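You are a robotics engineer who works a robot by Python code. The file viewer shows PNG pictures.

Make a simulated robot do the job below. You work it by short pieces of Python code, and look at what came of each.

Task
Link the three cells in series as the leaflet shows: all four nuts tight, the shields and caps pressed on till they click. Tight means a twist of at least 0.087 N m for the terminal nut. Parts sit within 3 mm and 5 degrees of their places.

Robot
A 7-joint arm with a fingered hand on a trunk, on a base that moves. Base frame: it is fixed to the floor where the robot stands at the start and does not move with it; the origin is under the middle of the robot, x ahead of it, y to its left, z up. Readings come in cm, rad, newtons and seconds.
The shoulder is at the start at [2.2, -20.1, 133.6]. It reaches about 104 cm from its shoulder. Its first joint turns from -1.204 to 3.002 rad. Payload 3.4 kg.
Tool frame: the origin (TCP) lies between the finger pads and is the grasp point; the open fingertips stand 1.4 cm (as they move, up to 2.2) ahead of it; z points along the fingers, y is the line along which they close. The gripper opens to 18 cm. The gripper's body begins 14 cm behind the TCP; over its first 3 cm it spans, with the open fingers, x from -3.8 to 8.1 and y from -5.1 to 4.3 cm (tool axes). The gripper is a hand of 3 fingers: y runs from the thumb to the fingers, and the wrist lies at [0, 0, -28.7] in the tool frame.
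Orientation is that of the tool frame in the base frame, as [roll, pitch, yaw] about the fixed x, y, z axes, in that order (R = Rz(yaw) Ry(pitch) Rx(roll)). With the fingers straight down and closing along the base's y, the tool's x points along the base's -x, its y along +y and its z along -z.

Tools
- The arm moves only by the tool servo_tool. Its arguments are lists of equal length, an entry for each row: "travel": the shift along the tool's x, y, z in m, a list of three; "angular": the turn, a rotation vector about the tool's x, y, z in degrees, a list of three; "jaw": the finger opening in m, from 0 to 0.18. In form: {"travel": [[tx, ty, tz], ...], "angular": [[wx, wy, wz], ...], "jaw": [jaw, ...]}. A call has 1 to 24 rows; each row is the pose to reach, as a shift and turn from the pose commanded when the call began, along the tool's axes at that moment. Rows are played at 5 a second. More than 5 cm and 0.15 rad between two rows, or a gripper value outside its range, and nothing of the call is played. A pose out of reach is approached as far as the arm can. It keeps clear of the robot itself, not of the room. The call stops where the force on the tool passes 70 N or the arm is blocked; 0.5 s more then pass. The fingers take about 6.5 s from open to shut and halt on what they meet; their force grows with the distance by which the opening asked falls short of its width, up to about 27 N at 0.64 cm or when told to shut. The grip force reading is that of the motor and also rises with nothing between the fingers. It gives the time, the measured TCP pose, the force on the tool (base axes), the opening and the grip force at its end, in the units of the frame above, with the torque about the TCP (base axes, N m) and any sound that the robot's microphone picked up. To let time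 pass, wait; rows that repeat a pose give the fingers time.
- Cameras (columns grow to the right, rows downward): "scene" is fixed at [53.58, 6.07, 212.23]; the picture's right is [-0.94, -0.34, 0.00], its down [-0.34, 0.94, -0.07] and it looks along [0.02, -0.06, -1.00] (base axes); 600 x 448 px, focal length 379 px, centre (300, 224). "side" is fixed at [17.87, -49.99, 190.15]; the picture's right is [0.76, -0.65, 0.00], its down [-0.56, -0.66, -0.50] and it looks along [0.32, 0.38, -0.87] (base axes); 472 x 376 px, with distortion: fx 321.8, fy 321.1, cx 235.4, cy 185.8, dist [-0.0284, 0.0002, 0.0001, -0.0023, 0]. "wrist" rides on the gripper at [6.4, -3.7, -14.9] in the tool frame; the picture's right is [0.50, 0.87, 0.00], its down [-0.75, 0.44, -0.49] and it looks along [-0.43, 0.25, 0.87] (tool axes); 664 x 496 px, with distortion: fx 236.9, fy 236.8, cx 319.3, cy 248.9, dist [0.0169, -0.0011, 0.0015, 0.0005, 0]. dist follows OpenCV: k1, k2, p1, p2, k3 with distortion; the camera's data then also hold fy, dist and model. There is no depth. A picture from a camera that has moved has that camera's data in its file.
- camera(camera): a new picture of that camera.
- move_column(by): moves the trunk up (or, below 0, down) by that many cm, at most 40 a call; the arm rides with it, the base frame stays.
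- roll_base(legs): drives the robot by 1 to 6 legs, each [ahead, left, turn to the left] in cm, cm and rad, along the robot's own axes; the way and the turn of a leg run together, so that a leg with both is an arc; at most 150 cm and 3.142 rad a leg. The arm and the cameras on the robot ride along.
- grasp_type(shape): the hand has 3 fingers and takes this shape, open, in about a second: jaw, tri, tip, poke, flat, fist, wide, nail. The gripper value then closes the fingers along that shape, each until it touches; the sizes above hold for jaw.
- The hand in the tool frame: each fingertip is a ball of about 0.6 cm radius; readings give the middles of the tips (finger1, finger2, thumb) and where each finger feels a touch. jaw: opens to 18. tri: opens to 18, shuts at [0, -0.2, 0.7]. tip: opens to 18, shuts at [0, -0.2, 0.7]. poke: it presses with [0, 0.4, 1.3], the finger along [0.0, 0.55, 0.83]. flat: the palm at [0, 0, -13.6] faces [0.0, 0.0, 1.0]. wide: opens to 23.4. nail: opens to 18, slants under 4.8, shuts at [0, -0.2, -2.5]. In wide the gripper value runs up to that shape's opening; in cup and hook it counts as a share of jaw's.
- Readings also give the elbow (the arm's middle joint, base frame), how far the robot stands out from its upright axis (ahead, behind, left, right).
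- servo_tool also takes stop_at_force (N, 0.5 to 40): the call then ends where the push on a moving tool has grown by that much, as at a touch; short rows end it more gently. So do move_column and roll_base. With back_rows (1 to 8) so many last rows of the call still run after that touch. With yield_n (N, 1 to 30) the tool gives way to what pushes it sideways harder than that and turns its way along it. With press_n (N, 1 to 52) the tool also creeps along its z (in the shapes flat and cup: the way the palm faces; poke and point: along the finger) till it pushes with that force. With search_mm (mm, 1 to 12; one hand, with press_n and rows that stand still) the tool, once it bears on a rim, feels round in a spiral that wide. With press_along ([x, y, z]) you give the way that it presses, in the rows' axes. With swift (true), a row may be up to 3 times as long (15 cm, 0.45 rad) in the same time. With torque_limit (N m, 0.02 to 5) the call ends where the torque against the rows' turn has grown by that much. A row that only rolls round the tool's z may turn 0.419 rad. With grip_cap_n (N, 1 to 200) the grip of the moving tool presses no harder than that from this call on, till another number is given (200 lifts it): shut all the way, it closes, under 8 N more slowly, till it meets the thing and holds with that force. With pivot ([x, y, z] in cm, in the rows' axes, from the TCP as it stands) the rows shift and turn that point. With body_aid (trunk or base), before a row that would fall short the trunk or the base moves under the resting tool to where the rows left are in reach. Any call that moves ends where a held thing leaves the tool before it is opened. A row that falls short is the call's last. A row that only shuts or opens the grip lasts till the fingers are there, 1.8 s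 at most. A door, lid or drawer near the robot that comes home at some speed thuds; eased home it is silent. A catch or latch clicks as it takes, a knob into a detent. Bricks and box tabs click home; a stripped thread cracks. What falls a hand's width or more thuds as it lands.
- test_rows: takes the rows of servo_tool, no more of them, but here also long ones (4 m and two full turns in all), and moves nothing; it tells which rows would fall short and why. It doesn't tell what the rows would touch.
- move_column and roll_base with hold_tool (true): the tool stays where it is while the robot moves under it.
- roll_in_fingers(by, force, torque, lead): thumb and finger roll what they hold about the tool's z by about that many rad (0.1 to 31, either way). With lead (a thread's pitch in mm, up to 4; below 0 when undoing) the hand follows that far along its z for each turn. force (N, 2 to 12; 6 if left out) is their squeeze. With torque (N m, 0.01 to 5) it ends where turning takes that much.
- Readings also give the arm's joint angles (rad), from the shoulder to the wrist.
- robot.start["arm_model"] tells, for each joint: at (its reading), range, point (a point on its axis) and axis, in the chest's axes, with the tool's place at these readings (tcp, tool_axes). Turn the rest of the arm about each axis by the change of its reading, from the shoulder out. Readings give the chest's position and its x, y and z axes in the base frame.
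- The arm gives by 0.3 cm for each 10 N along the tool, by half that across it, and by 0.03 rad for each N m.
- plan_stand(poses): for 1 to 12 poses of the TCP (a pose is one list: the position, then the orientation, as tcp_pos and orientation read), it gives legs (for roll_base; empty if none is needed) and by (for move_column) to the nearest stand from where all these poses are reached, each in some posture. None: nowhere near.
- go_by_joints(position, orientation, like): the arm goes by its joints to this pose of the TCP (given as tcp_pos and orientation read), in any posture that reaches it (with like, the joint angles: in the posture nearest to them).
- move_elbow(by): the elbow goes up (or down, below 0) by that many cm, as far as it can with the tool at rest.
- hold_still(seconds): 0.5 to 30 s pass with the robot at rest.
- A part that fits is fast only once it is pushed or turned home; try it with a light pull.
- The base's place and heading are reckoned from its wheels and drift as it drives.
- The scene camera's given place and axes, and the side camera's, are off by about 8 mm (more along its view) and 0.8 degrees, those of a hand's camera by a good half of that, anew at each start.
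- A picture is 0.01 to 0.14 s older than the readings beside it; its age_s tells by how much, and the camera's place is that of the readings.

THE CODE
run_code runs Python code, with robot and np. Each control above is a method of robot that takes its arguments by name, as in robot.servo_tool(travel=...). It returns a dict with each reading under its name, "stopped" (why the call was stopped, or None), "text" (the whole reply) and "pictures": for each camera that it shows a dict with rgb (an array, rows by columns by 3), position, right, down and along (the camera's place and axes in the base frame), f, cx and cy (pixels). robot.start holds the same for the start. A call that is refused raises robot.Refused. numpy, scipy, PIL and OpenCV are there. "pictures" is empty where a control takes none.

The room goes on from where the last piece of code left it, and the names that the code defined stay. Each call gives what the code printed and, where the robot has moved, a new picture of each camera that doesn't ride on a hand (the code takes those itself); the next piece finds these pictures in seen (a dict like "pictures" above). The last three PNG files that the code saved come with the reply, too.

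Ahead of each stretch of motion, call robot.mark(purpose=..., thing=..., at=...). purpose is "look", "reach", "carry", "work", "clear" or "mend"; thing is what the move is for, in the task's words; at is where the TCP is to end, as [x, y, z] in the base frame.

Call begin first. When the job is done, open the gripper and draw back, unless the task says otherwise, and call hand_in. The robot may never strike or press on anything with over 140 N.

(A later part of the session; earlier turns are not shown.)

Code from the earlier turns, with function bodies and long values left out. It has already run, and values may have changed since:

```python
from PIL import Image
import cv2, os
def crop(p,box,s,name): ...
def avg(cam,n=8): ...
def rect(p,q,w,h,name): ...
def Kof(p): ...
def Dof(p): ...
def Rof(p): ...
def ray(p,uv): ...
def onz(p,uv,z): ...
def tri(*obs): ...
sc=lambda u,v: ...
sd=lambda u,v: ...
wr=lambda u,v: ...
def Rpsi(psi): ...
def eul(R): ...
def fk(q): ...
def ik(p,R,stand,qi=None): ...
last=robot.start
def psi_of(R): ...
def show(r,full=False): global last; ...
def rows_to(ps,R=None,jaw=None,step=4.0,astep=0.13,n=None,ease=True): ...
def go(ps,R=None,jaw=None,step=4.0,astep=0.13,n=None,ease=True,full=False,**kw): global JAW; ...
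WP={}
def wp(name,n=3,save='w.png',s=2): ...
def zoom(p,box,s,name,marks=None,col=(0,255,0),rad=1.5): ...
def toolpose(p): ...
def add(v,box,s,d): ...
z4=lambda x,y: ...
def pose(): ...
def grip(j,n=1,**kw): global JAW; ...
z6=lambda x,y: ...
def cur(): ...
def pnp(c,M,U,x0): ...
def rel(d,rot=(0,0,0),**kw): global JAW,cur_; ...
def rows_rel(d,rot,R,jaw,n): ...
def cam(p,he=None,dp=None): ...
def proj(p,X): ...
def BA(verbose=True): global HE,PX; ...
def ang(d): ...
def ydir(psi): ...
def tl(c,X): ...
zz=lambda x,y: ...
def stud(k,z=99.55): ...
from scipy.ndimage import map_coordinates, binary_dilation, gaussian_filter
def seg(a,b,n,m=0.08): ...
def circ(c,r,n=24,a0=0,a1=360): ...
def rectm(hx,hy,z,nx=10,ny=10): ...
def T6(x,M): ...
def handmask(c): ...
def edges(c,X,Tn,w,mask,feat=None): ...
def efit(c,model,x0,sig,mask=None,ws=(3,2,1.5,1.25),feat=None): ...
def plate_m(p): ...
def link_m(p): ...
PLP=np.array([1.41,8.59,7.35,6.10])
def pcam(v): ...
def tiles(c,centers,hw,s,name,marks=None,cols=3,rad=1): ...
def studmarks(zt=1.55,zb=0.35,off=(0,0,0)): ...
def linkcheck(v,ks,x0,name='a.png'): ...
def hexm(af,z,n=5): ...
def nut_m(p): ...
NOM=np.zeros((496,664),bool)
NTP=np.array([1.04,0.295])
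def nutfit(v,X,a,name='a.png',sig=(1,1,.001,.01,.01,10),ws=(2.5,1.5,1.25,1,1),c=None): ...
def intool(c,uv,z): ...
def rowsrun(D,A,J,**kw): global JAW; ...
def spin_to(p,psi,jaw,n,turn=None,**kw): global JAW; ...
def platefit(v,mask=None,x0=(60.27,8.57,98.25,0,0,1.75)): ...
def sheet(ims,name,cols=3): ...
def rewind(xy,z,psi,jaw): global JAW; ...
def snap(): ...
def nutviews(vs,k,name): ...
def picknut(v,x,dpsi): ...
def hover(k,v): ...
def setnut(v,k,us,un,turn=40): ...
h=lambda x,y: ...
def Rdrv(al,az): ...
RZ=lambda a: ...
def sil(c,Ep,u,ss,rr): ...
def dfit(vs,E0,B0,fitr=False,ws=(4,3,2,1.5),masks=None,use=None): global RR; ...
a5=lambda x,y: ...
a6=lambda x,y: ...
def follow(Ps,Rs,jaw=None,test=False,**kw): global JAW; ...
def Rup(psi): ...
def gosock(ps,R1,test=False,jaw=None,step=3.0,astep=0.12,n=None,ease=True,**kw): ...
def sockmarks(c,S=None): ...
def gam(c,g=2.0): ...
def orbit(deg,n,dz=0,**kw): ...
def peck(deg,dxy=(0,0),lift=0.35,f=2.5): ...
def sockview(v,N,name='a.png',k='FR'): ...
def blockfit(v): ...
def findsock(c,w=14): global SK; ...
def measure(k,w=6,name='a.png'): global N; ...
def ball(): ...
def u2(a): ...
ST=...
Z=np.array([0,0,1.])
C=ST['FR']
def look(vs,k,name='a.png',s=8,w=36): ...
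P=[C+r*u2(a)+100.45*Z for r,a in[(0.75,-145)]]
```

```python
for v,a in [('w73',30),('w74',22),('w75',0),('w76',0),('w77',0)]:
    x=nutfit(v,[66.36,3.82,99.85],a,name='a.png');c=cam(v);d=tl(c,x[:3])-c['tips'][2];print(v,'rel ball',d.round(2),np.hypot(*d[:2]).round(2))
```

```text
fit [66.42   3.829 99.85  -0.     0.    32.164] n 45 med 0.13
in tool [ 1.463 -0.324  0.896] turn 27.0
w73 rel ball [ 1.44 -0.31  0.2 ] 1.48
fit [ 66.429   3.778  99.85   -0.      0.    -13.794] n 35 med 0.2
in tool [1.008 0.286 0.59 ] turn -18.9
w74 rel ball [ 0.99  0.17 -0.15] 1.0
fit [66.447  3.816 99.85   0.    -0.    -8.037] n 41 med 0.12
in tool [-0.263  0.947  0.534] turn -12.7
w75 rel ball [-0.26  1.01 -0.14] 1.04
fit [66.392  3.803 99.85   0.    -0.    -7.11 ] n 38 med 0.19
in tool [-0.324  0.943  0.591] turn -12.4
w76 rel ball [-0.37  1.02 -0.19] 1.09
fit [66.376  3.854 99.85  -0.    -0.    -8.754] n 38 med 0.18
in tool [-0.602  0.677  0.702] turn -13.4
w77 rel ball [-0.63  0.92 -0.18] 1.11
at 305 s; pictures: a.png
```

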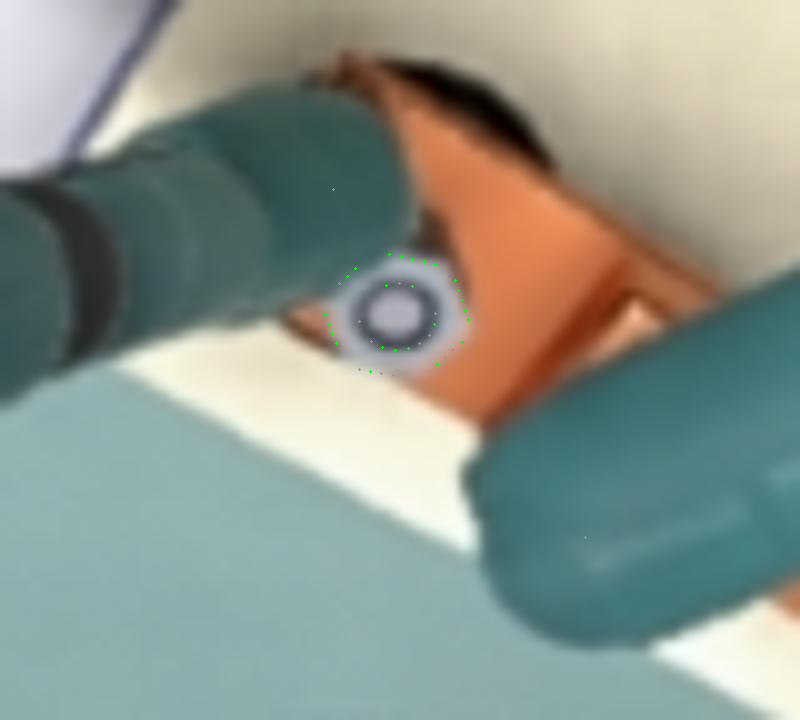

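```python
ST['FR']=np.array([66.42,3.82,0]);C=ST['FR']
A0={'FR':-88,'NM':-88,'FM':92,'NL':92}
STROKE=[(0.95,108),(0.78,85),(0.76,55),(0.76,22),(0.76,-12),(0.76,-45),(0.78,-78),(0.85,-105),(1.0,-122)]
BACK=[(1.55,-100),(1.7,-52),(1.65,0),(1.7,52),(1.55,103)]
def path(k,L,z=100.45): return [ST[k]+r*u2(A0[k]+a)+z*Z for r,a in L]
P=path('FR',STROKE[6:]+BACK+STROKE+BACK)
follow(P,[Rpsi(5)]*len(P),0.0)
wp('w79',6,save=None)
x=nutfit('w79',[66.42,3.82,99.8],0,name='b.png')
look(['w73','w79'],'FR',s=12,w=24)
```

```text
time: 309.6 | tcp_pos: [68.06, 4.37, 100.49] | orientation: [3.139, 0.002, -3.06] | ft_force: [0.0, -0.1, 0.6] | torque: [-0.01, 0.0, -0.01] | gripper_width: 0.0 | grasp_force: 0.2 | fingertips: [[1.33, 0.75, -4.66], [-1.39, 0.74, -4.66], [-0.06, -0.05, 0.76]] | joint angles: [1.546, 0.127, -1.66, 1.854, 1.511, -1.489, 0.079] | joints allow a turn about the tool's z of: [2.967, -2.967]
fit [ 66.497   3.814  99.8     0.     -0.    -22.773] n 47 med 0.11
in tool [ 1.581 -0.405  0.63 ] turn -27.5
at 310 s; pictures: scene, side, b.png, a.png
```

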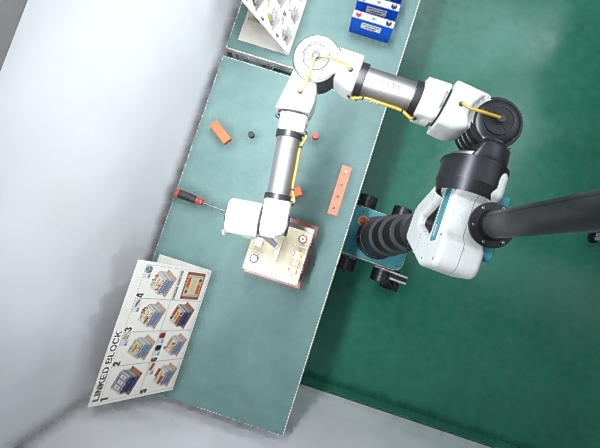

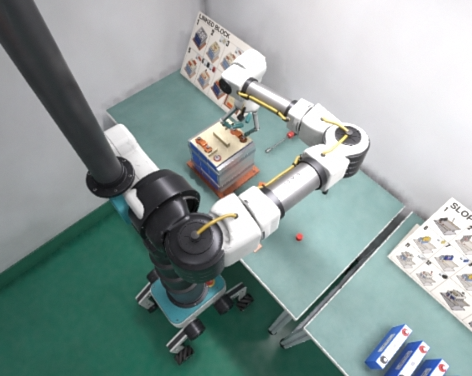

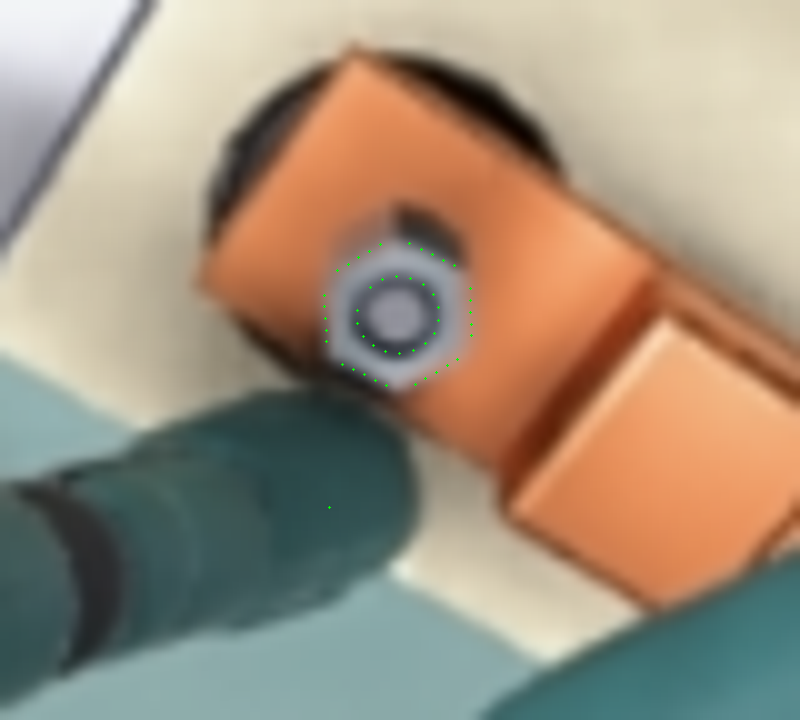

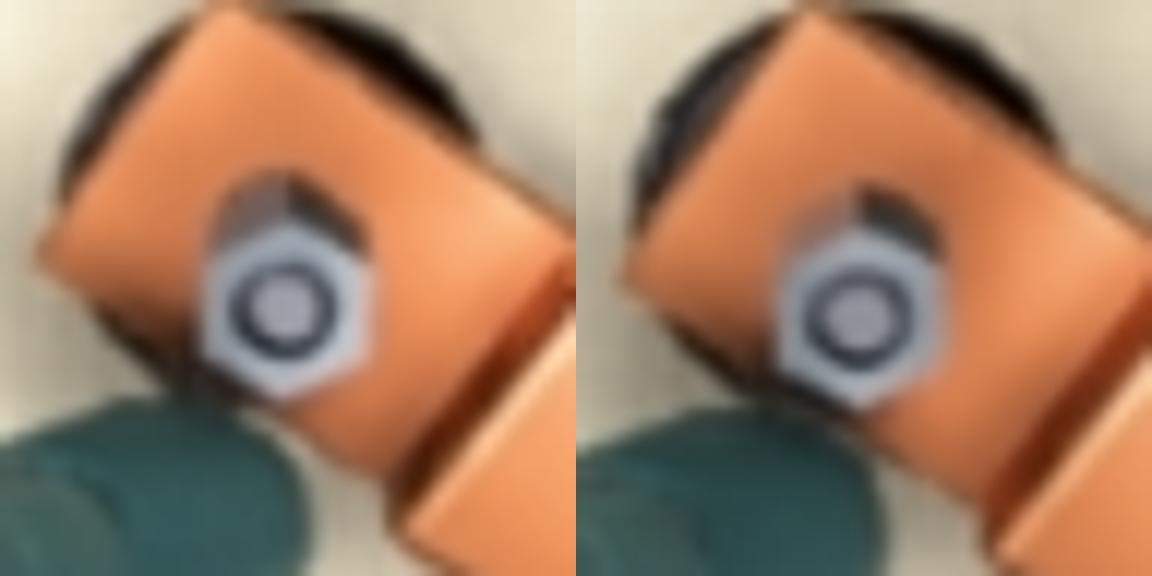

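```python
print(NTP)
look(['w72','w73','w79'],'FM',name='b.png',s=10,w=22)
zoom(cam('w79'),(150,60,500,400),3,'a.png')
```

```text
[1.04  0.295]
at 310 s; pictures: b.png, a.png
```

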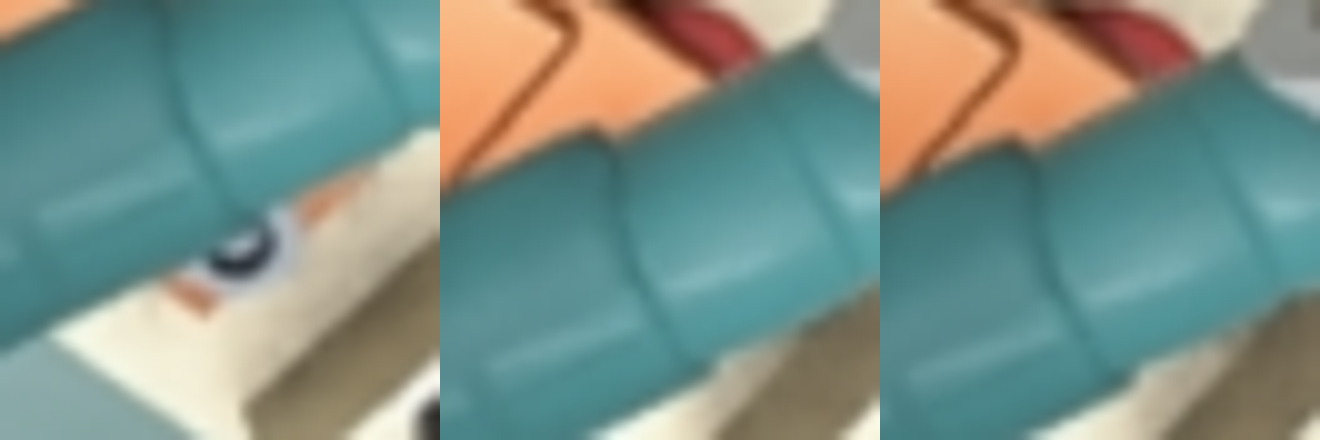

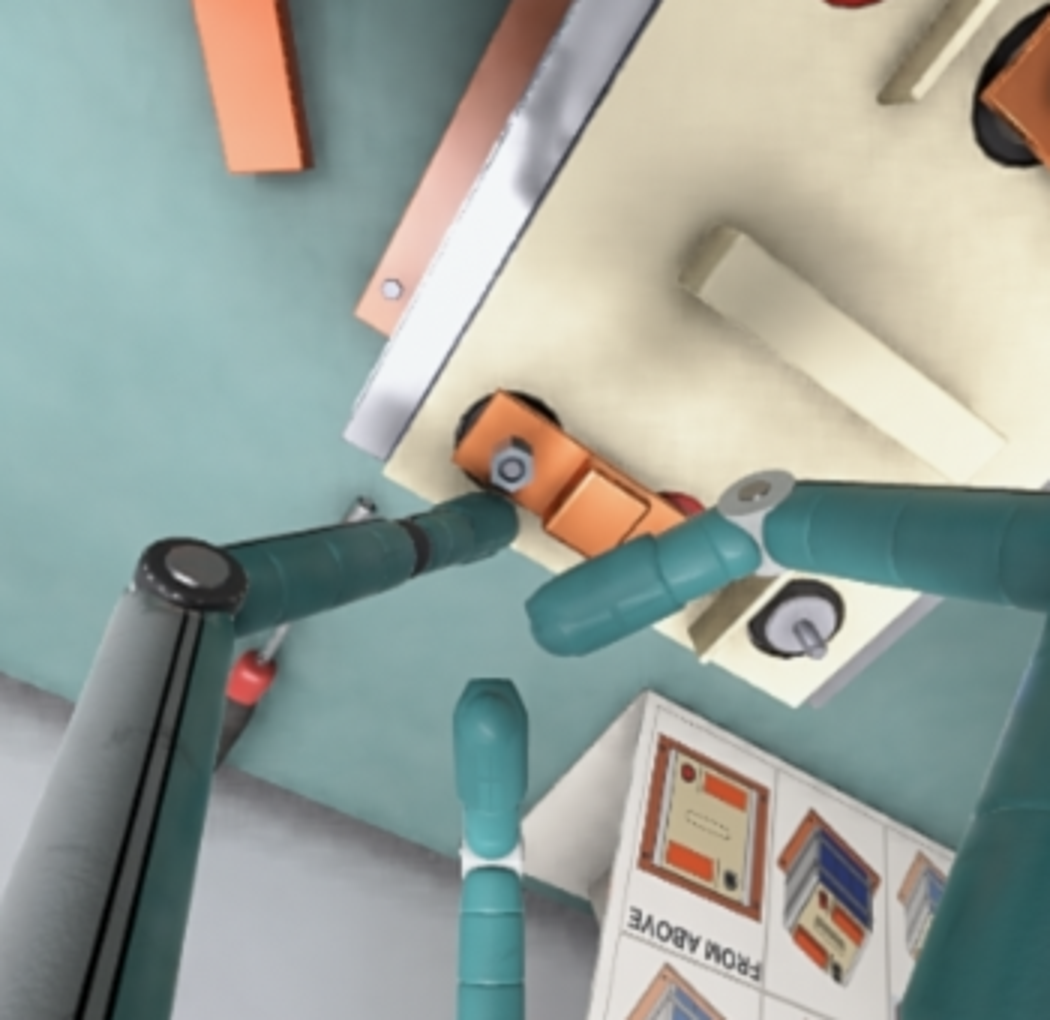

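```python
import io,contextlib
def quiet(f,*a,**k):
    with contextlib.redirect_stdout(io.StringIO()): return f(*a,**k)
def nuth(v,k,name=None):
    c=cam(v);S=ST[k];sg=[1,1,.0001,.001,.001,.001];hm=handmask(c)
    a=c['rgb'].astype(float)
    # ring arcs seen past the link, on the camera's side
    ca=np.degrees(np.arctan2(*(c['position']-S)[[1,0]]))
    org=binary_dilation((a[...,0]>1.35*a[...,1])&(a[...,1]>1.15*a[...,2])&(a[...,0]>120),iterations=1)
    xr,m1=quiet(efit,c,lambda p:circ((0,0,0),PLP[0],60,ca-110,ca+110),[S[0],S[1],98.32,0,0,0],sg,mask=org,ws=(2,1.5,1.25))
    best=None
    xd,m2=quiet(efit,c,lambda p:circ((0,0,0),0.295,24),[xr[0],xr[1],99.82,0,0,0],sg,mask=NOM,ws=(1.5,1,1,.75))
    for a0 in(0,15,30,45):
        x,m=quiet(efit,c,nut_m,[xr[0],xr[1],99.82,0,0,a0],[1,1,.0001,.001,.001,10],mask=NOM,ws=(2,1.25,1,1))
        M=nut_m([]);e,n,ok=edges(c,T6(x,M[:,:3]),T6(x,M[:,3:])-x[:3],1.25,NOM);res=np.abs(((proj(c,T6(x,M[:,:3]))-e)*n).sum(1));sc=np.where(ok,np.minimum(res,.6),.6).mean()
        if best is None or sc<best[0]: best=(sc,x,m)
    sc,x,m=best
    xs,m3=quiet(efit,c,lambda p:circ((0,0,0),0.175,16),[x[0],x[1],99.82,0,0,0],sg,mask=NOM,ws=(1,.75,.75))
    def zz(x):
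        d=x[:3]-c['position'];hd=d[:2]/np.linalg.norm(d[:2]);s=((xr[:2]-c['position'][:2])@hd)/np.linalg.norm(d[:2]);return round(c['position'][2]+s*d[2],3),round(float(np.cross(hd,x[:2]-xr[:2])),3)
    print(v,k,'axis',xr[:2].round(3),'nut top z,side',zz(x),'stud',zz(xs),'turn',round(x[5]%60,1),'sc',round(sc,2),len(m1))
    if name:
        u=proj(c,x[:3])[0];zoom(c,(u[0]-30,u[1]-32,u[0]+30,u[1]+22),14,name,np.vstack([m1,m,m3]),rad=1)
    return xr,x
for v in('w72','w73','w75','w76','w79'): nuth(v,'FR','a.png')
```

```text
w72 FR axis [66.356  3.745] nut top z,side (np.float64(99.95), 0.057) stud (np.float64(99.961), 0.054) turn 31.5 sc 0.27 45
w73 FR axis [66.426  3.752] nut top z,side (np.float64(99.951), 0.065) stud (np.float64(99.912), 0.052) turn 31.6 sc 0.18 33
w75 FR axis [66.43   3.737] nut top z,side (np.float64(99.958), 0.046) stud (np.float64(99.968), 0.067) turn 50.3 sc 0.27 33
w76 FR axis [66.384  3.692] nut top z,side (np.float64(99.948), 0.057) stud (np.float64(99.951), 0.075) turn 55.3 sc 0.35 31
w79 FR axis [66.494  3.735] nut top z,side (np.float64(99.92), 0.063) stud (np.float64(99.931), 0.051) turn 35.0 sc 0.23 38
at 310 s; pictures: a.png
```

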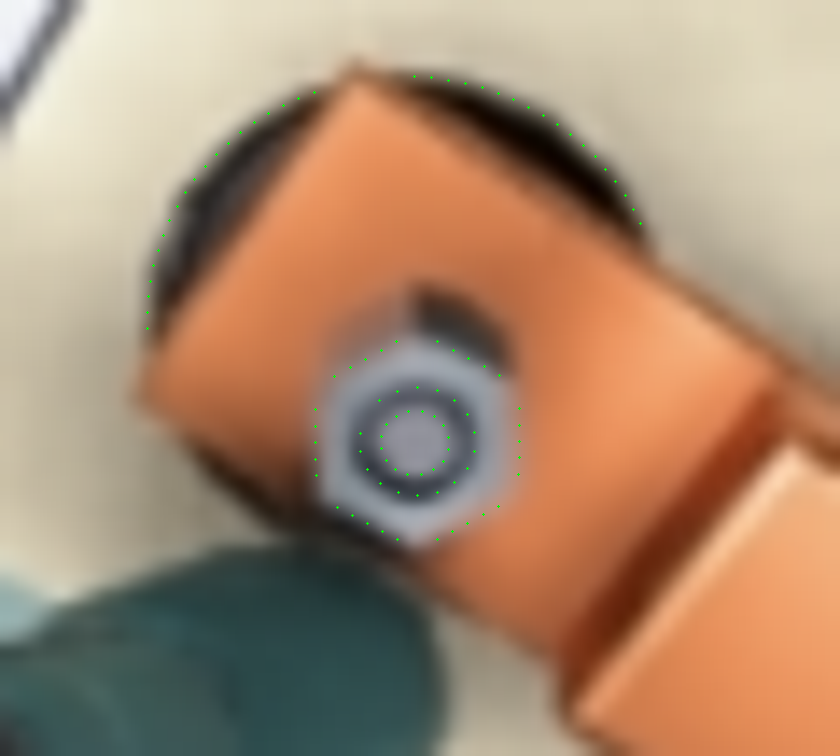

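```python
for v in('w72','w75','w76','w77','w78','w79'):
    for k in('NM','NL'):
        try: nuth(v,k,'a.png' if k=='NM' else 'b.png')
        except Exception as e: print(v,k,e)
print([k for k in WP][-45:])
zoom(cam('w78'),(0,0,664,496),2,'c.png')
```

```text
w72 NM axis [54.037  8.286] nut top z,side (np.float64(99.878), 0.042) stud (np.float64(99.913), 0.041) turn 57.6 sc 0.4 50
w72 NL axis [53.856 13.272] nut top z,side (np.float64(99.933), 0.048) stud (np.float64(100.045), 0.018) turn 53.8 sc 0.41 9
w75 NM axis [54.136  8.297] nut top z,side (np.float64(99.871), 0.026) stud (np.float64(99.943), 0.027) turn 58.4 sc 0.37 49
w75 NL axis [53.965 13.299] nut top z,side (np.float64(99.907), 0.047) stud (np.float64(100.018), 0.028) turn 43.6 sc 0.39 13
w76 NM axis [54.093  8.228] nut top z,side (np.float64(99.859), 0.028) stud (np.float64(99.942), 0.008) turn 58.5 sc 0.39 49
w76 NL axis [53.928 13.165] nut top z,side (np.float64(99.93), 0.031) stud (np.float64(99.934), 0.04) turn 49.3 sc 0.39 15
w77 NM axis [54.036  8.316] nut top z,side (np.float64(99.861), 0.03) stud (np.float64(99.871), 0.054) turn 58.4 sc 0.38 49
w77 NL axis [53.867 13.314] nut top z,side (np.float64(99.905), 0.051) stud (np.float64(99.98), 0.034) turn 45.4 sc 0.37 10
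w78 NM axis [54.18   8.248] nut top z,side (np.float64(99.82), 0.046) stud (np.float64(99.91), 0.074) turn 53.8 sc 0.41 49
w78 NL axis [54.009 13.204] nut top z,side (np.float64(99.927), 0.038) stud (np.float64(100.03), 0.012) turn 49.5 sc 0.39 11
w79 NM axis [54.182  8.277] nut top z,side (np.float64(99.895), -0.018) stud (np.float64(99.95), -0.011) turn 19.2 sc 0.41 51
w79 NL axis [54.003 13.282] nut top z,side (np.float64(99.935), -0.037) stud (np.float64(99.997), -0.001) turn 15.5 sc 0.42 11
['w36', 'w37', 'w38', 'w39', 'w40', 'w41', 'w42', 't', 'w43', 'w44', 'w45', 'w46', 'w47', 'w48', 'w49', 'w50', 'w51', 'w52', 'w53', 'w54', 'w55', 'w56', 'w57', 'w58', 'w59', 'w60', 'w61', 'w62', 'w63', 'w64', 'w65', 'w66', 'w67', 'w68', 'w69', 'w70', 'w71', 'w72', 'w73', 'w74', 'w75', 'w76', 'w77', 'w78', 'w79']
at 310 s; pictures: a.png, b.png, c.png
```

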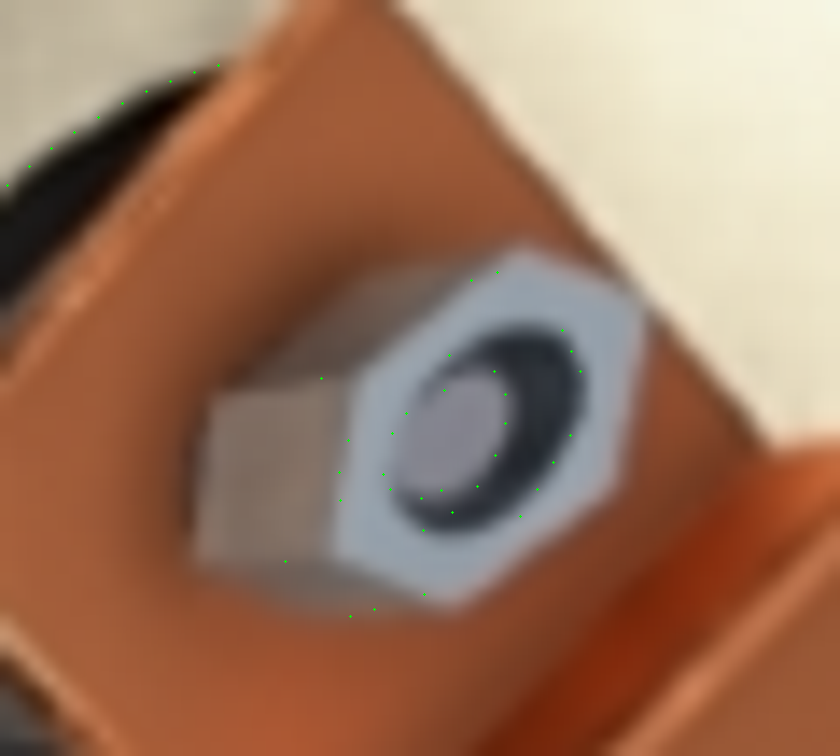

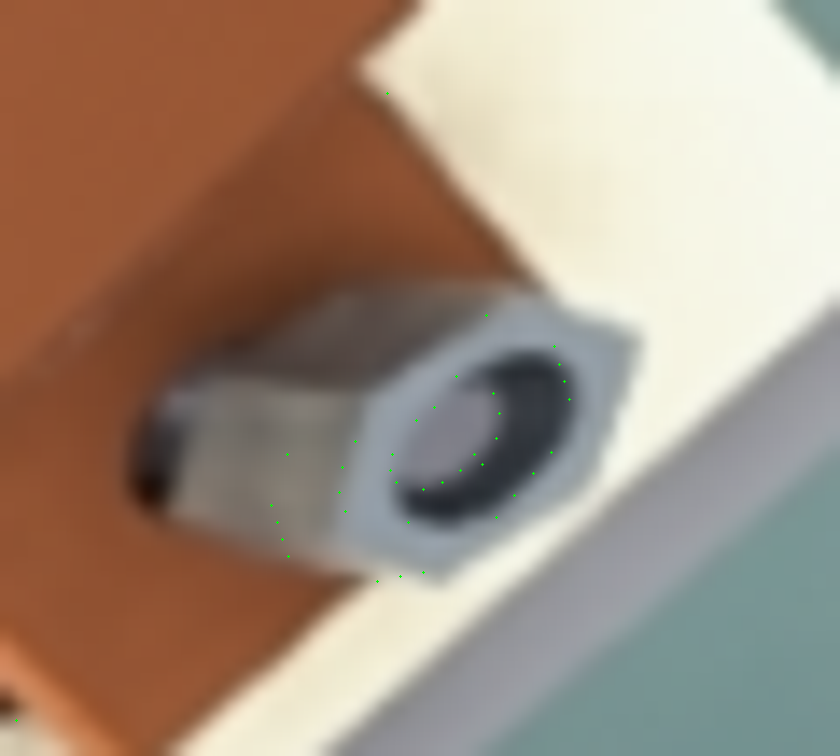

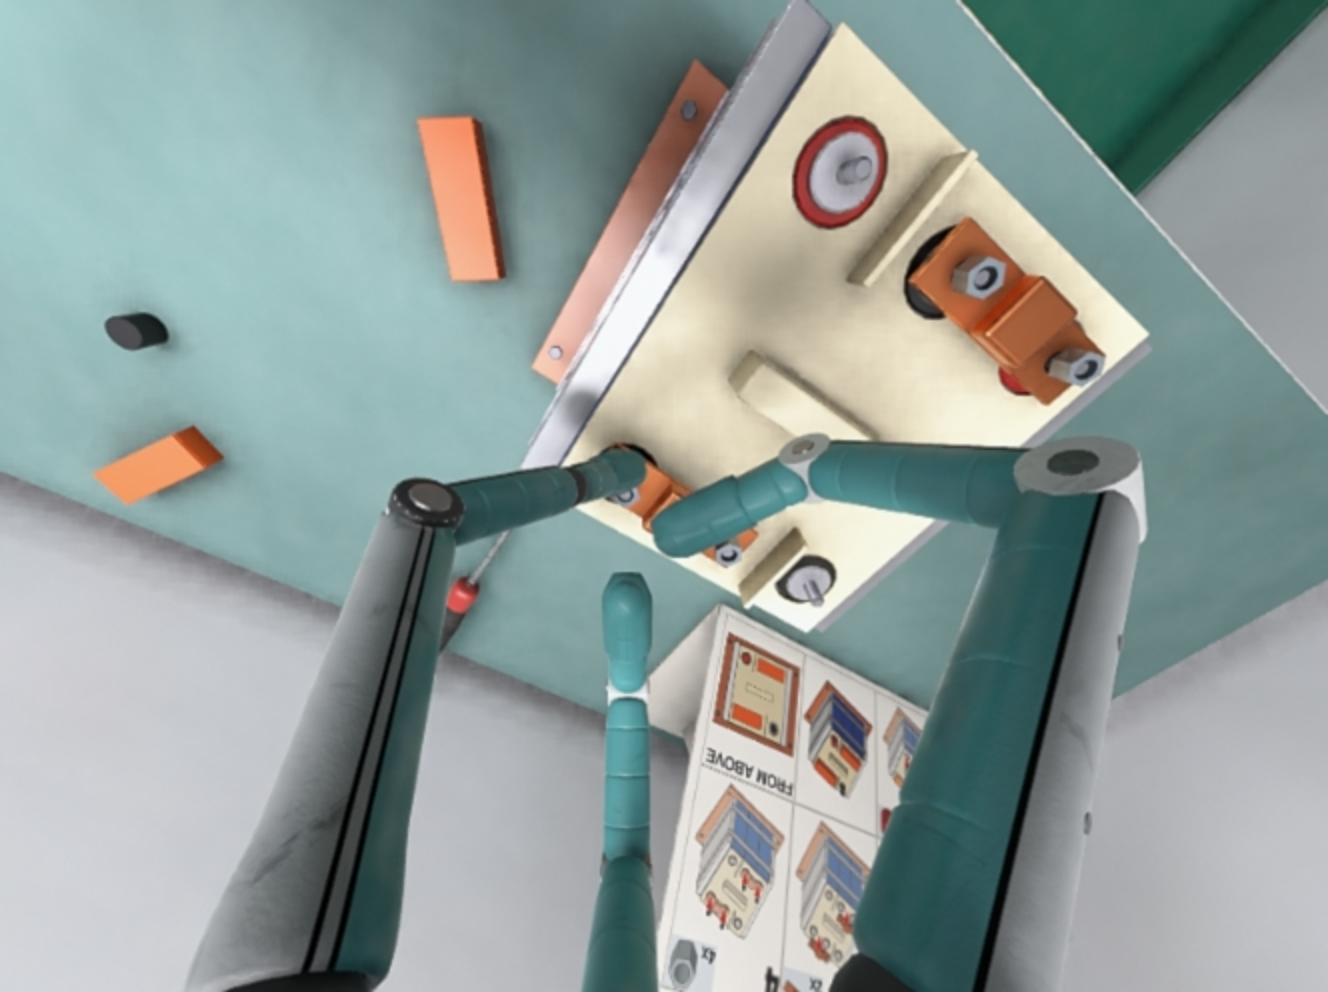

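```python
for v in list(WP)[-45:]:
    c=cam(v);print(v,c['T'].round(1),round(psi_of(c['RT'])),c['position'].round(1),end=' || ')
```

```text
w36 [66.4  3.7 98.1] -134 [ 68.7  11.3 113.4] || w37 [ 66.4   3.8 102.3] -134 [ 68.6  11.4 117.5] || w38 [ 66.5   3.8 102.2] 3 [ 59.6  -0.3 117.4] || w39 [ 66.7   3.8 100.3] 3 [ 59.7  -0.3 115.5] || w40 [ 66.7   3.8 100.3] 3 [ 59.7  -0.3 115.5] || w41 [ 65.9   4.3 100.3] -117 [ 66.   12.3 115.5] || w42 [ 66.7   3.9 101.6] 3 [ 59.7  -0.1 116.8] || t [ 66.1   3.9 120. ] 17 [ 60.4  -1.7 135.2] || w43 [ 66.5   3.7 101.7] 122 [ 73.5  -0.3 116.9] || w44 [ 66.4   3.7 101.7] 15 [ 60.6  -1.7 117. ] || w45 [73.9 -1.5 84.3] 40 [70.7 -8.9 99.5] || w46 [ 66.2   8.8 102.9] 80 [ 68.8   1.  118.1] || w47 [ 66.3   8.8 103.5] 40 [ 63.4   1.3 118.7] || w48 [ 51.5 -38.   84.5] 5 [ 44.7 -42.2  99.7] || w49 [ 53.9  13.3 103. ] -40 [ 46.   15.  118.2] || w50 [ 53.9  13.2 105.1] -80 [ 49.   19.5 120.3] || w51 [ 59.7 -14.6 105. ] -80 [ 54.8  -8.3 120.3] || w52 [46.1  1.9 85. ] 39 [ 42.9  -5.5 100.3] || w53 [ 54.2   8.3 102.9] 17 [ 48.4   2.7 118.1] || w54 [ 54.9   7.3 104.9] -15 [ 47.1   5.5 120.1] || w55 [ 69.7 -25.2  98.1] -51 [ 62.7 -33.  111.8] || w56 [ 74.6 -36.   87.4] -84 [ 66.1 -46.8  97.9] || w57 [ 75.7 -30.2  82.9] -83 [ 67.4 -40.9  93.5] || w58 [ 75.7 -30.2  82.3] -84 [ 67.4 -41.   92.8] || w59 [ 75.6 -30.2  86.3] -83 [ 67.3 -40.9  96.9] || w60 [ 77.3 -18.1  99.5] -69 [ 70.4 -18.3 115.2] || w61 [ 65.8   3.1 121.9] 69 [ 64.3  -7.  135.7] || w62 [ 65.8   3.4 120.4] 69 [ 63.9  -6.8 134.1] || w63 [ 65.9   3.5 119.8] 69 [ 64.1  -6.8 133.5] || w64 [ 65.9   4.2 119.7] 6 [ 56.    1.2 133.4] || w65 [ 65.8   3.7 119.8] 54 [ 61.5  -5.7 133.5] || w66 [ 65.9   4.1 119.8] 16 [ 56.7  -0.5 133.6] || w67 [ 66.1   4.  120. ] 17 [ 60.4  -1.6 135.2] || w68 [ 66.    3.8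 120.4] 17 [ 60.4  -1.8 135.7] || w69 [ 66.6   3.9 120. ] 17 [ 60.8  -1.7 135.2] || w70 [ 66.1   3.9 120. ] 17 [ 60.4  -1.7 135.2] || w71 [ 66.1   3.9 120. ] 17 [ 60.4  -1.7 135.2] || w72 [ 66.9   2.6 102. ] 10 [ 60.6  -2.3 117.2] || w73 [ 67.9   4.3 100.7] 5 [ 61.2  -0.1 116. ] || w74 [ 67.5   3.6 100.4] 5 [ 60.6  -0.8 115.6] || w75 [ 66.3   2.9 100.4] 5 [ 59.5  -1.4 115.6] || w76 [ 66.2   2.8 100.4] 5 [ 59.4  -1.5 115.7] || w77 [ 65.8   3.1 100.5] 5 [ 59.   -1.2 115.7] || w78 [ 65.6   3.4 100.4] 5 [ 59.   -0.9 115.6] || w79 [ 68.    4.3 100.4] 5 [ 61.2   0.  115.6] ||
at 310 s; pictures: none, as the robot has not moved
```

```python
look(['w49','w50','w53','w54'],'FR',name='a.png',s=12,w=16)
look(['w49','w50','w53','w54'],'FM',name='b.png',s=12,w=16)
look(['w37','w41','w43','w47'],'FR',name='c.png',s=7,w=28)
```

```text
at 310 s; pictures: a.png, b.png, c.png
```

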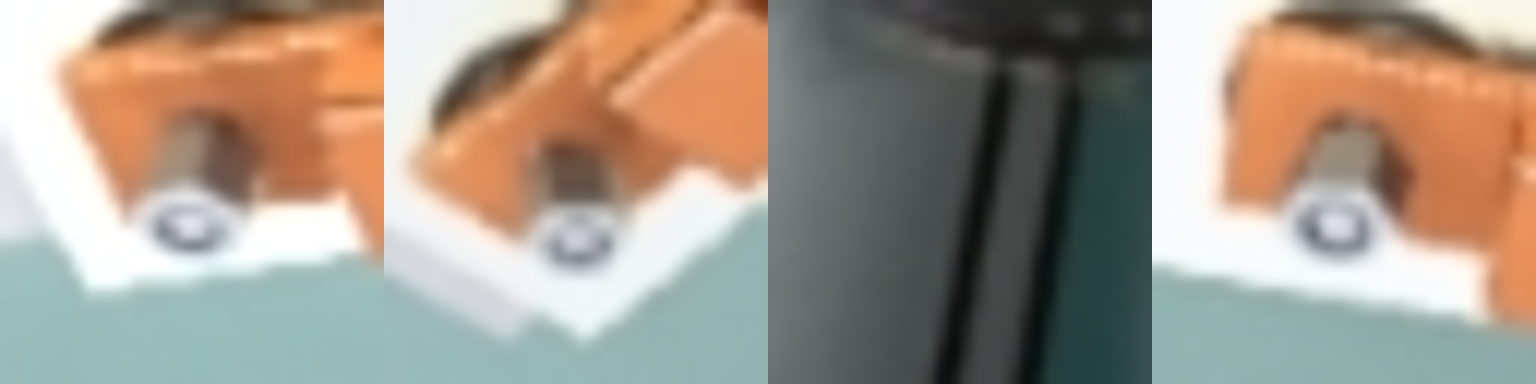

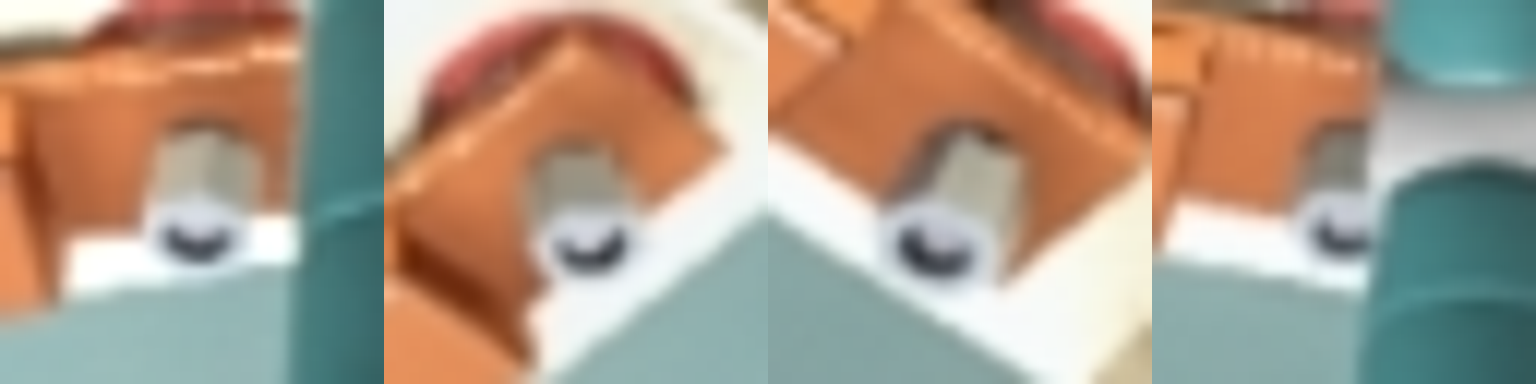

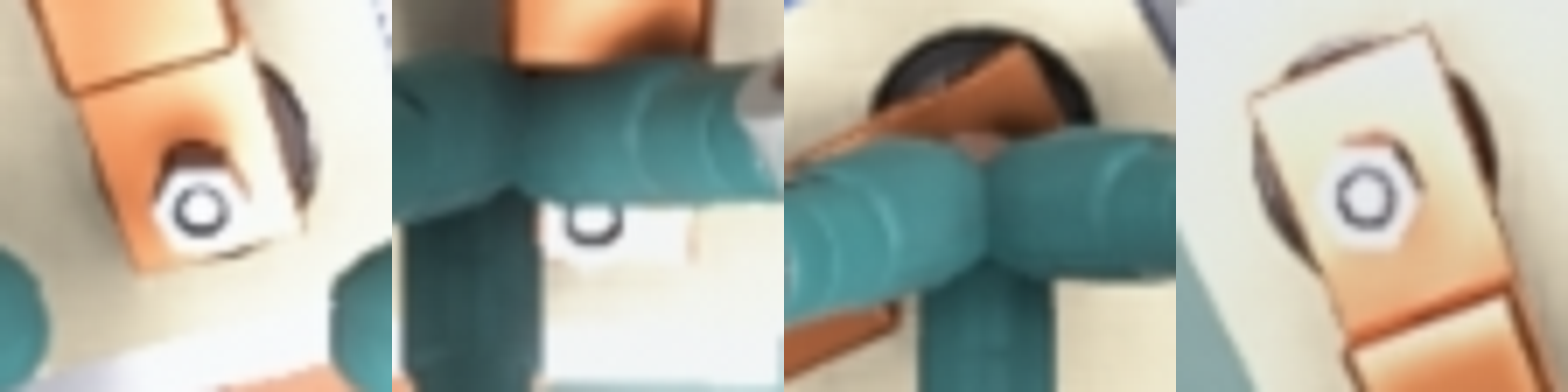

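```python
def ftan(k):
    t,R=cur();d=(t-ST[k])[:2];F=np.array(last['ft_force'][:2]);tc=last.get('touch')
    s='hand r %.2f a %.0f'%(np.hypot(*d),np.degrees(np.arctan2(d[1],d[0])))
    if tc is not None and tc[2] is not None and not isinstance(tc[2],str):
        n=-(R@(np.array(tc[2],float)-np.array(last['fingertips'][2])))[:2];n/=np.linalg.norm(n)
        s+=' | normal a %.0f Fn %.1f Ft %.1f'%(np.degrees(np.arctan2(n[1],n[0])),F@n,np.cross(n,F))
    print(s)
for i,L in enumerate([[(1.0,105),(0.55,85),(0.45,50),(0.45,15)],[(0.45,-15),(0.45,-40)]]):
    P=path('FR',L);follow(P,[Rpsi(5)]*len(P),0.0);ftan('FR');wp('w8%d'%i,3,save=None)
look(['w79','w80','w81'],'FR',s=7)
```

```text
time: 310.9 | tcp_pos: [66.67, 3.23, 100.69] | orientation: [3.135, 0.003, -3.051] | ft_force: [1.0, -1.4, 1.8] | torque: [-0.05, 0.02, 0.0] | gripper_width: 0.0 | grasp_force: 0.1 | fingertips: [[1.33, 0.75, -4.66], [-1.39, 0.74, -4.66], [0.1, -0.41, 0.96]] | touch: [-, -, [0.25, 0.12, 0.92]] | joint angles: [1.546, 0.161, -1.662, 1.925, 1.503, -1.491, 0.108] | joints allow a turn about the tool's z of: [2.967, -2.967]
hand r 0.66 a -72 | normal a -69 Fn 1.7 Ft 0.4
time: 311.8 | tcp_pos: [66.13, 3.46, 100.56] | orientation: [-3.132, -0.002, -3.049] | ft_force: [0.8, -6.0, 2.3] | torque: [-0.04, -0.02, -0.02] | gripper_width: 0.0 | grasp_force: 0.1 | fingertips: [[1.33, 0.75, -4.66], [-1.39, 0.74, -4.66], [0.1, -0.41, 0.96]] | touch: [-, -, [-0.26, -0.11, 0.9]] | joint angles: [1.546, 0.143, -1.662, 1.916, 1.515, -1.503, 0.119] | joints allow a turn about the tool's z of: [2.793, -2.967]
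hand r 0.61 a -125 | normal a -135 Fn 3.7 Ft 4.8
at 312 s; pictures: scene, side, a.png
```

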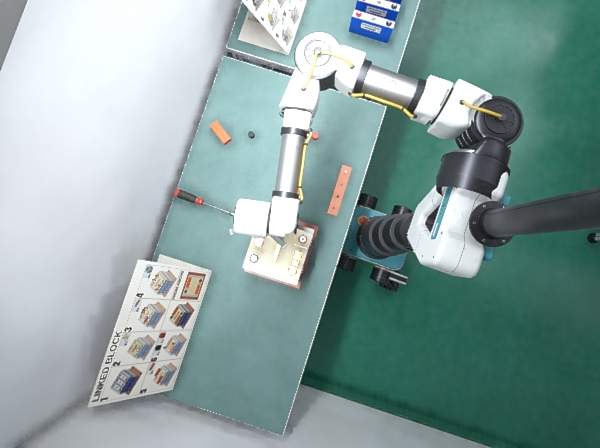

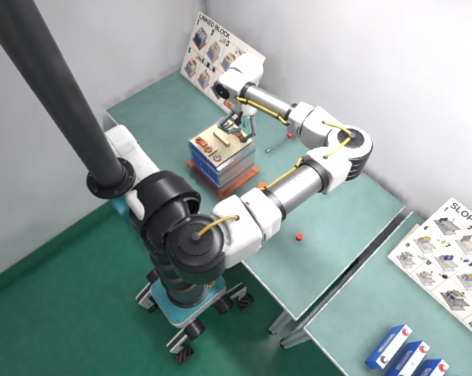

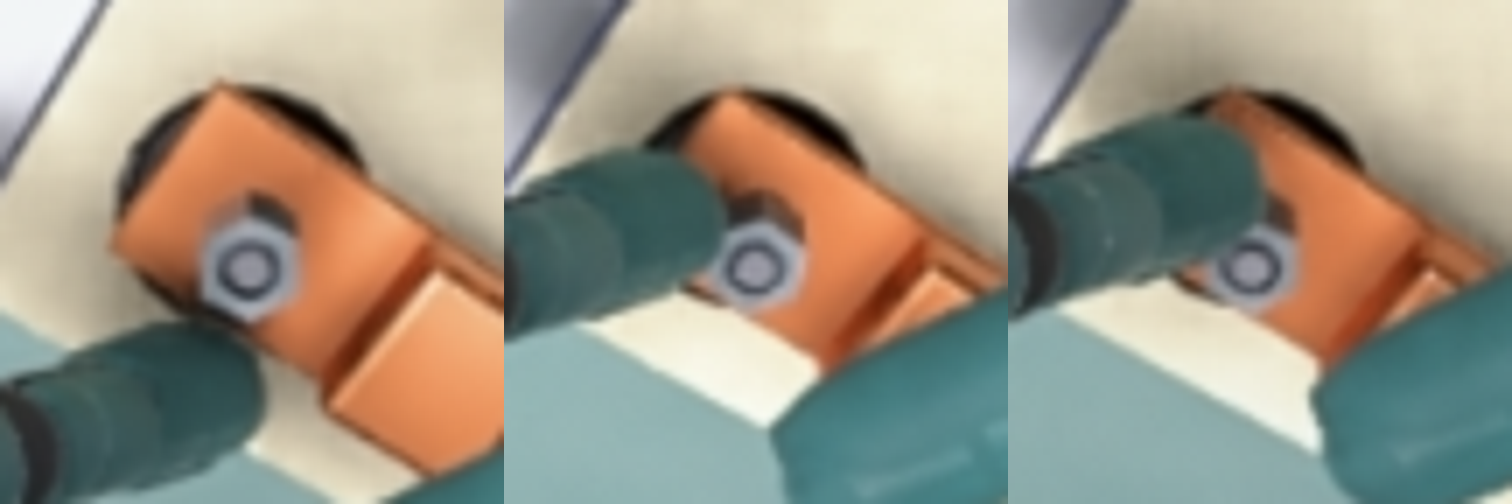

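```python
for v in('w79','w80','w81'):
    xr,x=nuth(v,'FR','a.png' if v=='w80' else 'b.png');c=cam(v);print(tl(c,x[:3]),c['tips'][2])
```

```text
w79 FR axis [66.494  3.735] nut top z,side (np.float64(99.92), 0.063) stud (np.float64(99.931), 0.051) turn 35.0 sc 0.23 38
[ 1.587 -0.408  0.61 ] [-0.06 -0.05  0.76]
w80 FR axis [66.485  3.743] nut top z,side (np.float64(99.925), 0.087) stud (np.float64(99.957), 0.069) turn 22.8 sc 0.32 33
[0.096 0.66  0.76 ] [ 0.1  -0.41  0.96]
w81 FR axis [66.486  3.685] nut top z,side (np.float64(99.949), 0.05) stud (np.float64(99.948), 0.08) turn 33.8 sc 0.41 29
[-0.486  0.403  0.642] [ 0.1  -0.41  0.96]
at 312 s; pictures: a.png, b.png
```

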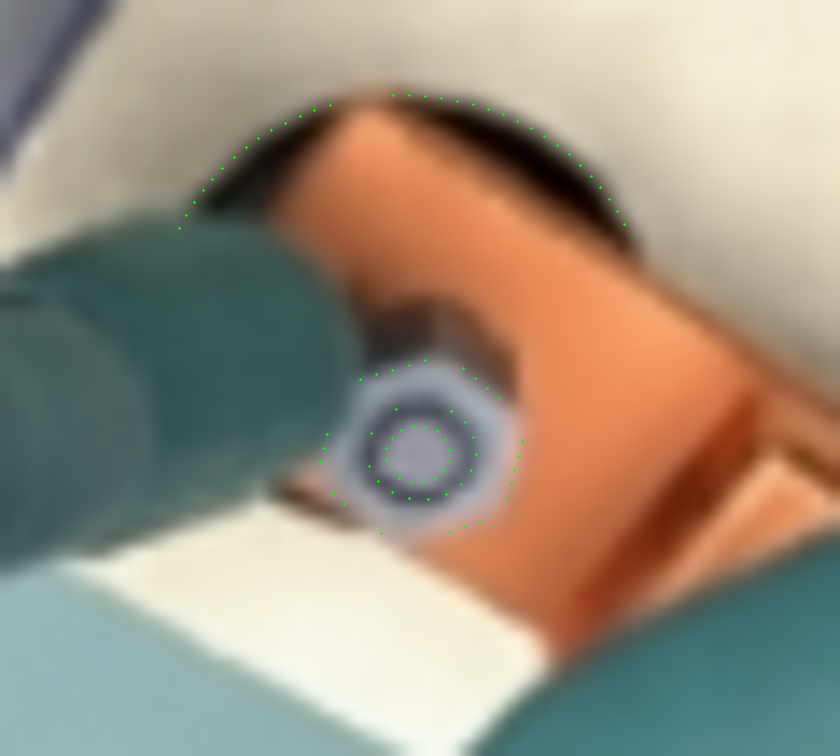

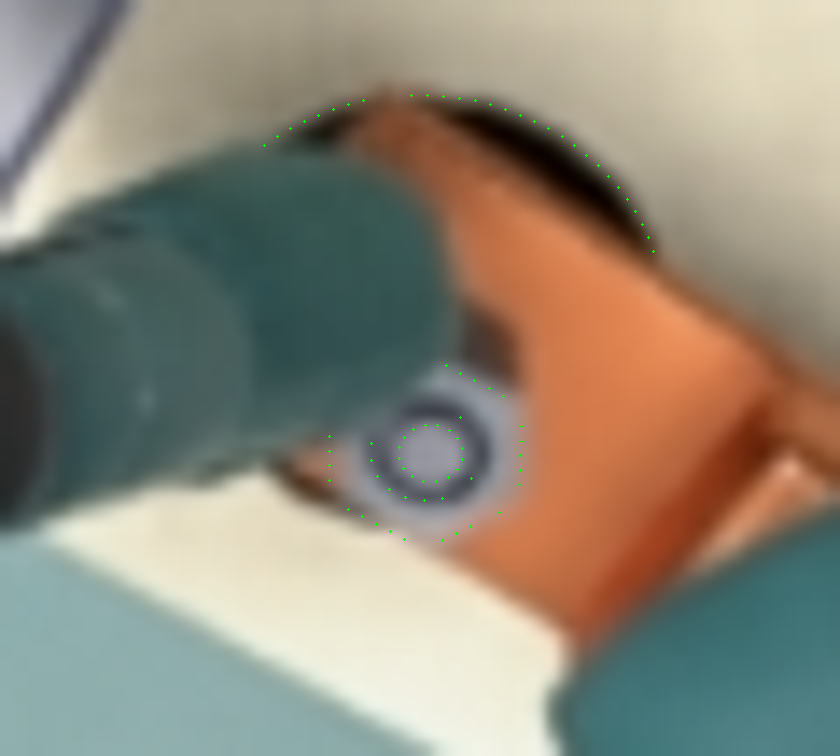

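```python
rows=[];ims=[]
for v in('w46','w47','w49','w50','w54','w72','w73'):
    c=cam(v);S=ST['FR'];sg=[1,1,.0001,.001,.001,.001];hm=handmask(c)
    xd,m2=quiet(efit,c,lambda p:circ((0,0,0),0.295,24),[S[0],S[1]-.05,99.95,0,0,0],sg,mask=NOM,ws=(1.5,1,1,.75))
    lm=lambda p:np.vstack([seg((-1.05,-1,0),(-1.05,1.0,0),10),seg((1.05,-1,0),(1.05,1,0),10),seg((-1,-1.1,0),(1,-1.1,0),10)])
    mk=np.zeros_like(NOM,dtype=np.uint8);u=proj(c,xd[:3])[0];rr=np.linalg.norm(proj(c,xd[:3]+0.68*c['right'])[0]-u);cv2.circle(mk,(int(u[0]),int(u[1])),int(rr),1,-1)
    xl,m1=quiet(efit,c,lm,[xd[0],xd[1],98.9,0,0,2],[1,1,.0001,.001,.001,1],mask=mk>0,ws=(2,1.5,1))
    d=xd[:3]-c['position'];tx=d[:2]/-d[2]
    print(v,'tan',tx.round(2),'nut-link',(xd[:2]-xl[:2]).round(3),len(m1),len(m2))
    w=2.0*rr/0.68;u=proj(c,xd[:3]-0.8*Z)[0];ims.append(zoom(c,(u[0]-w,u[1]-w,u[0]+w,u[1]+w),190/w,None,np.vstack([m1,m2]),rad=1))
W=Image.new('RGB',(1560,780))
for i,m in enumerate(ims): W.paste(m,(390*(i%4),390*(i//4)))
W.save('a.png')
```

```text
w46 tan [-0.13  0.15] nut-link [ 0.063 -0.051] 21 16
w47 tan [0.16 0.13] nut-link [0.115 0.003] 20 16
w49 tan [ 1.12 -0.61] nut-link [0.043 0.075] 19 20
w50 tan [ 0.85 -0.77] nut-link [-0.062  0.292] 18 14
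w54 tan [ 0.96 -0.08] nut-link [0.254 0.185] 16 22
w72 tan [0.34 0.35] nut-link [0.16  0.184] 19 14
w73 tan [0.33 0.25] nut-link [ 0.016 -0.04 ] 6 18
at 312 s; pictures: a.png
```

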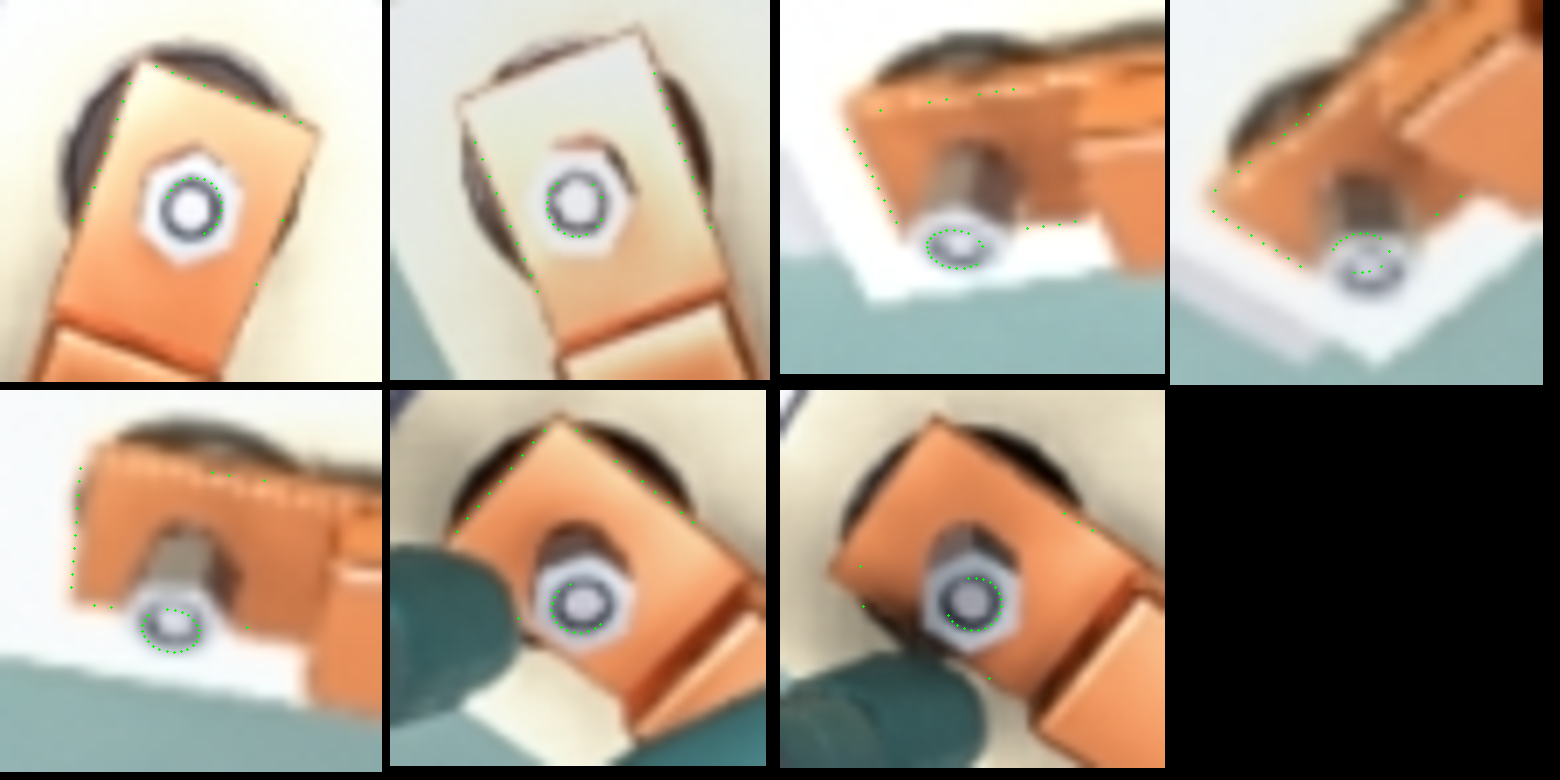

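```python
pk={'w46':((322,132),(191,209)),'w47':((640,27),(578,203)),'w49':((843,107),(960,249)),'w50':((1203,197),(1368,266)),'w54':((95,452),(172,623)),'w72':((561,413),(582,604)),'w73':((935,418),(969,599))}
A=[];B=[]
for i,v in enumerate(pk):
    c=cam(v);S=ST['FR'];sg=[1,1,.0001,.001,.001,.001]
    xd,m2=quiet(efit,c,lambda p:circ((0,0,0),0.295,24),[S[0],S[1]-.05,99.95,0,0,0],sg,mask=NOM,ws=(1.5,1,1,.75))
    u=proj(c,xd[:3])[0];rr=np.linalg.norm(proj(c,xd[:3]+0.68*c['right'])[0]-u);w=2.0*rr/0.68;u=proj(c,xd[:3]-0.8*Z)[0]
    o=np.round([u[0]-w,u[1]-w]);f=lambda p:o+(np.array(p)-[390*(i%4),390*(i//4)])*w/190
    a=onz(c,f(pk[v][0]),98.9);b=onz(c,f(pk[v][1]),98.9);d=b-c['position'];tx=d[:2]/-d[2]
    A+=[[1,0,tx[0]],[0,1,tx[1]]];B+=list((b-a)[:2])
s=np.linalg.lstsq(np.array(A),np.array(B),rcond=None)[0];print(s,(np.array(A)@s-B).round(2))
c=cam('w79');xr,x=quiet(nuth,'w79','NM');u=proj(c,x[:3])[0];o=np.round([u[0]-30,u[1]-32]);f=lambda p:o+np.array(p)/14
for nm,p in[('top c',(488,428)),('stud',(452,432)),('top corner',(357,377)),('bot corner',(212,394)),('top corner2',(332,553)),('bot corner2',(195,555))]:
    X=onz(c,f(p),100.0);d=X-c['position'];tx=d[:2]/-d[2];print(nm,X.round(2),tx.round(2),'z on axis',round(100+((X[:2]-xr[:2])@tx)/(tx@tx),2))
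```

```text
[1.154 1.209 1.077] [-0.02  0.14  0.01 -0.06  0.    0.   -0.03 -0.01  0.02 -0.   -0.02 -0.06  0.04 -0.01]
top c [ 54.07   8.38 100.  ] [-0.46  0.54] z on axis 100.22
stud [ 54.15   8.28 100.  ] [-0.45  0.53] z on axis 100.03
top corner [ 54.25   7.82 100.  ] [-0.45  0.5 ] z on axis 99.43
bot corner [ 54.59   7.42 100.  ] [-0.42  0.47] z on axis 98.57
top corner2 [ 54.63   8.26 100.  ] [-0.42  0.53] z on axis 99.56
bot corner2 [ 54.93   7.83 100.  ] [-0.4  0.5] z on axis 98.72
at 312 s; pictures: none, as the robot has not moved
```

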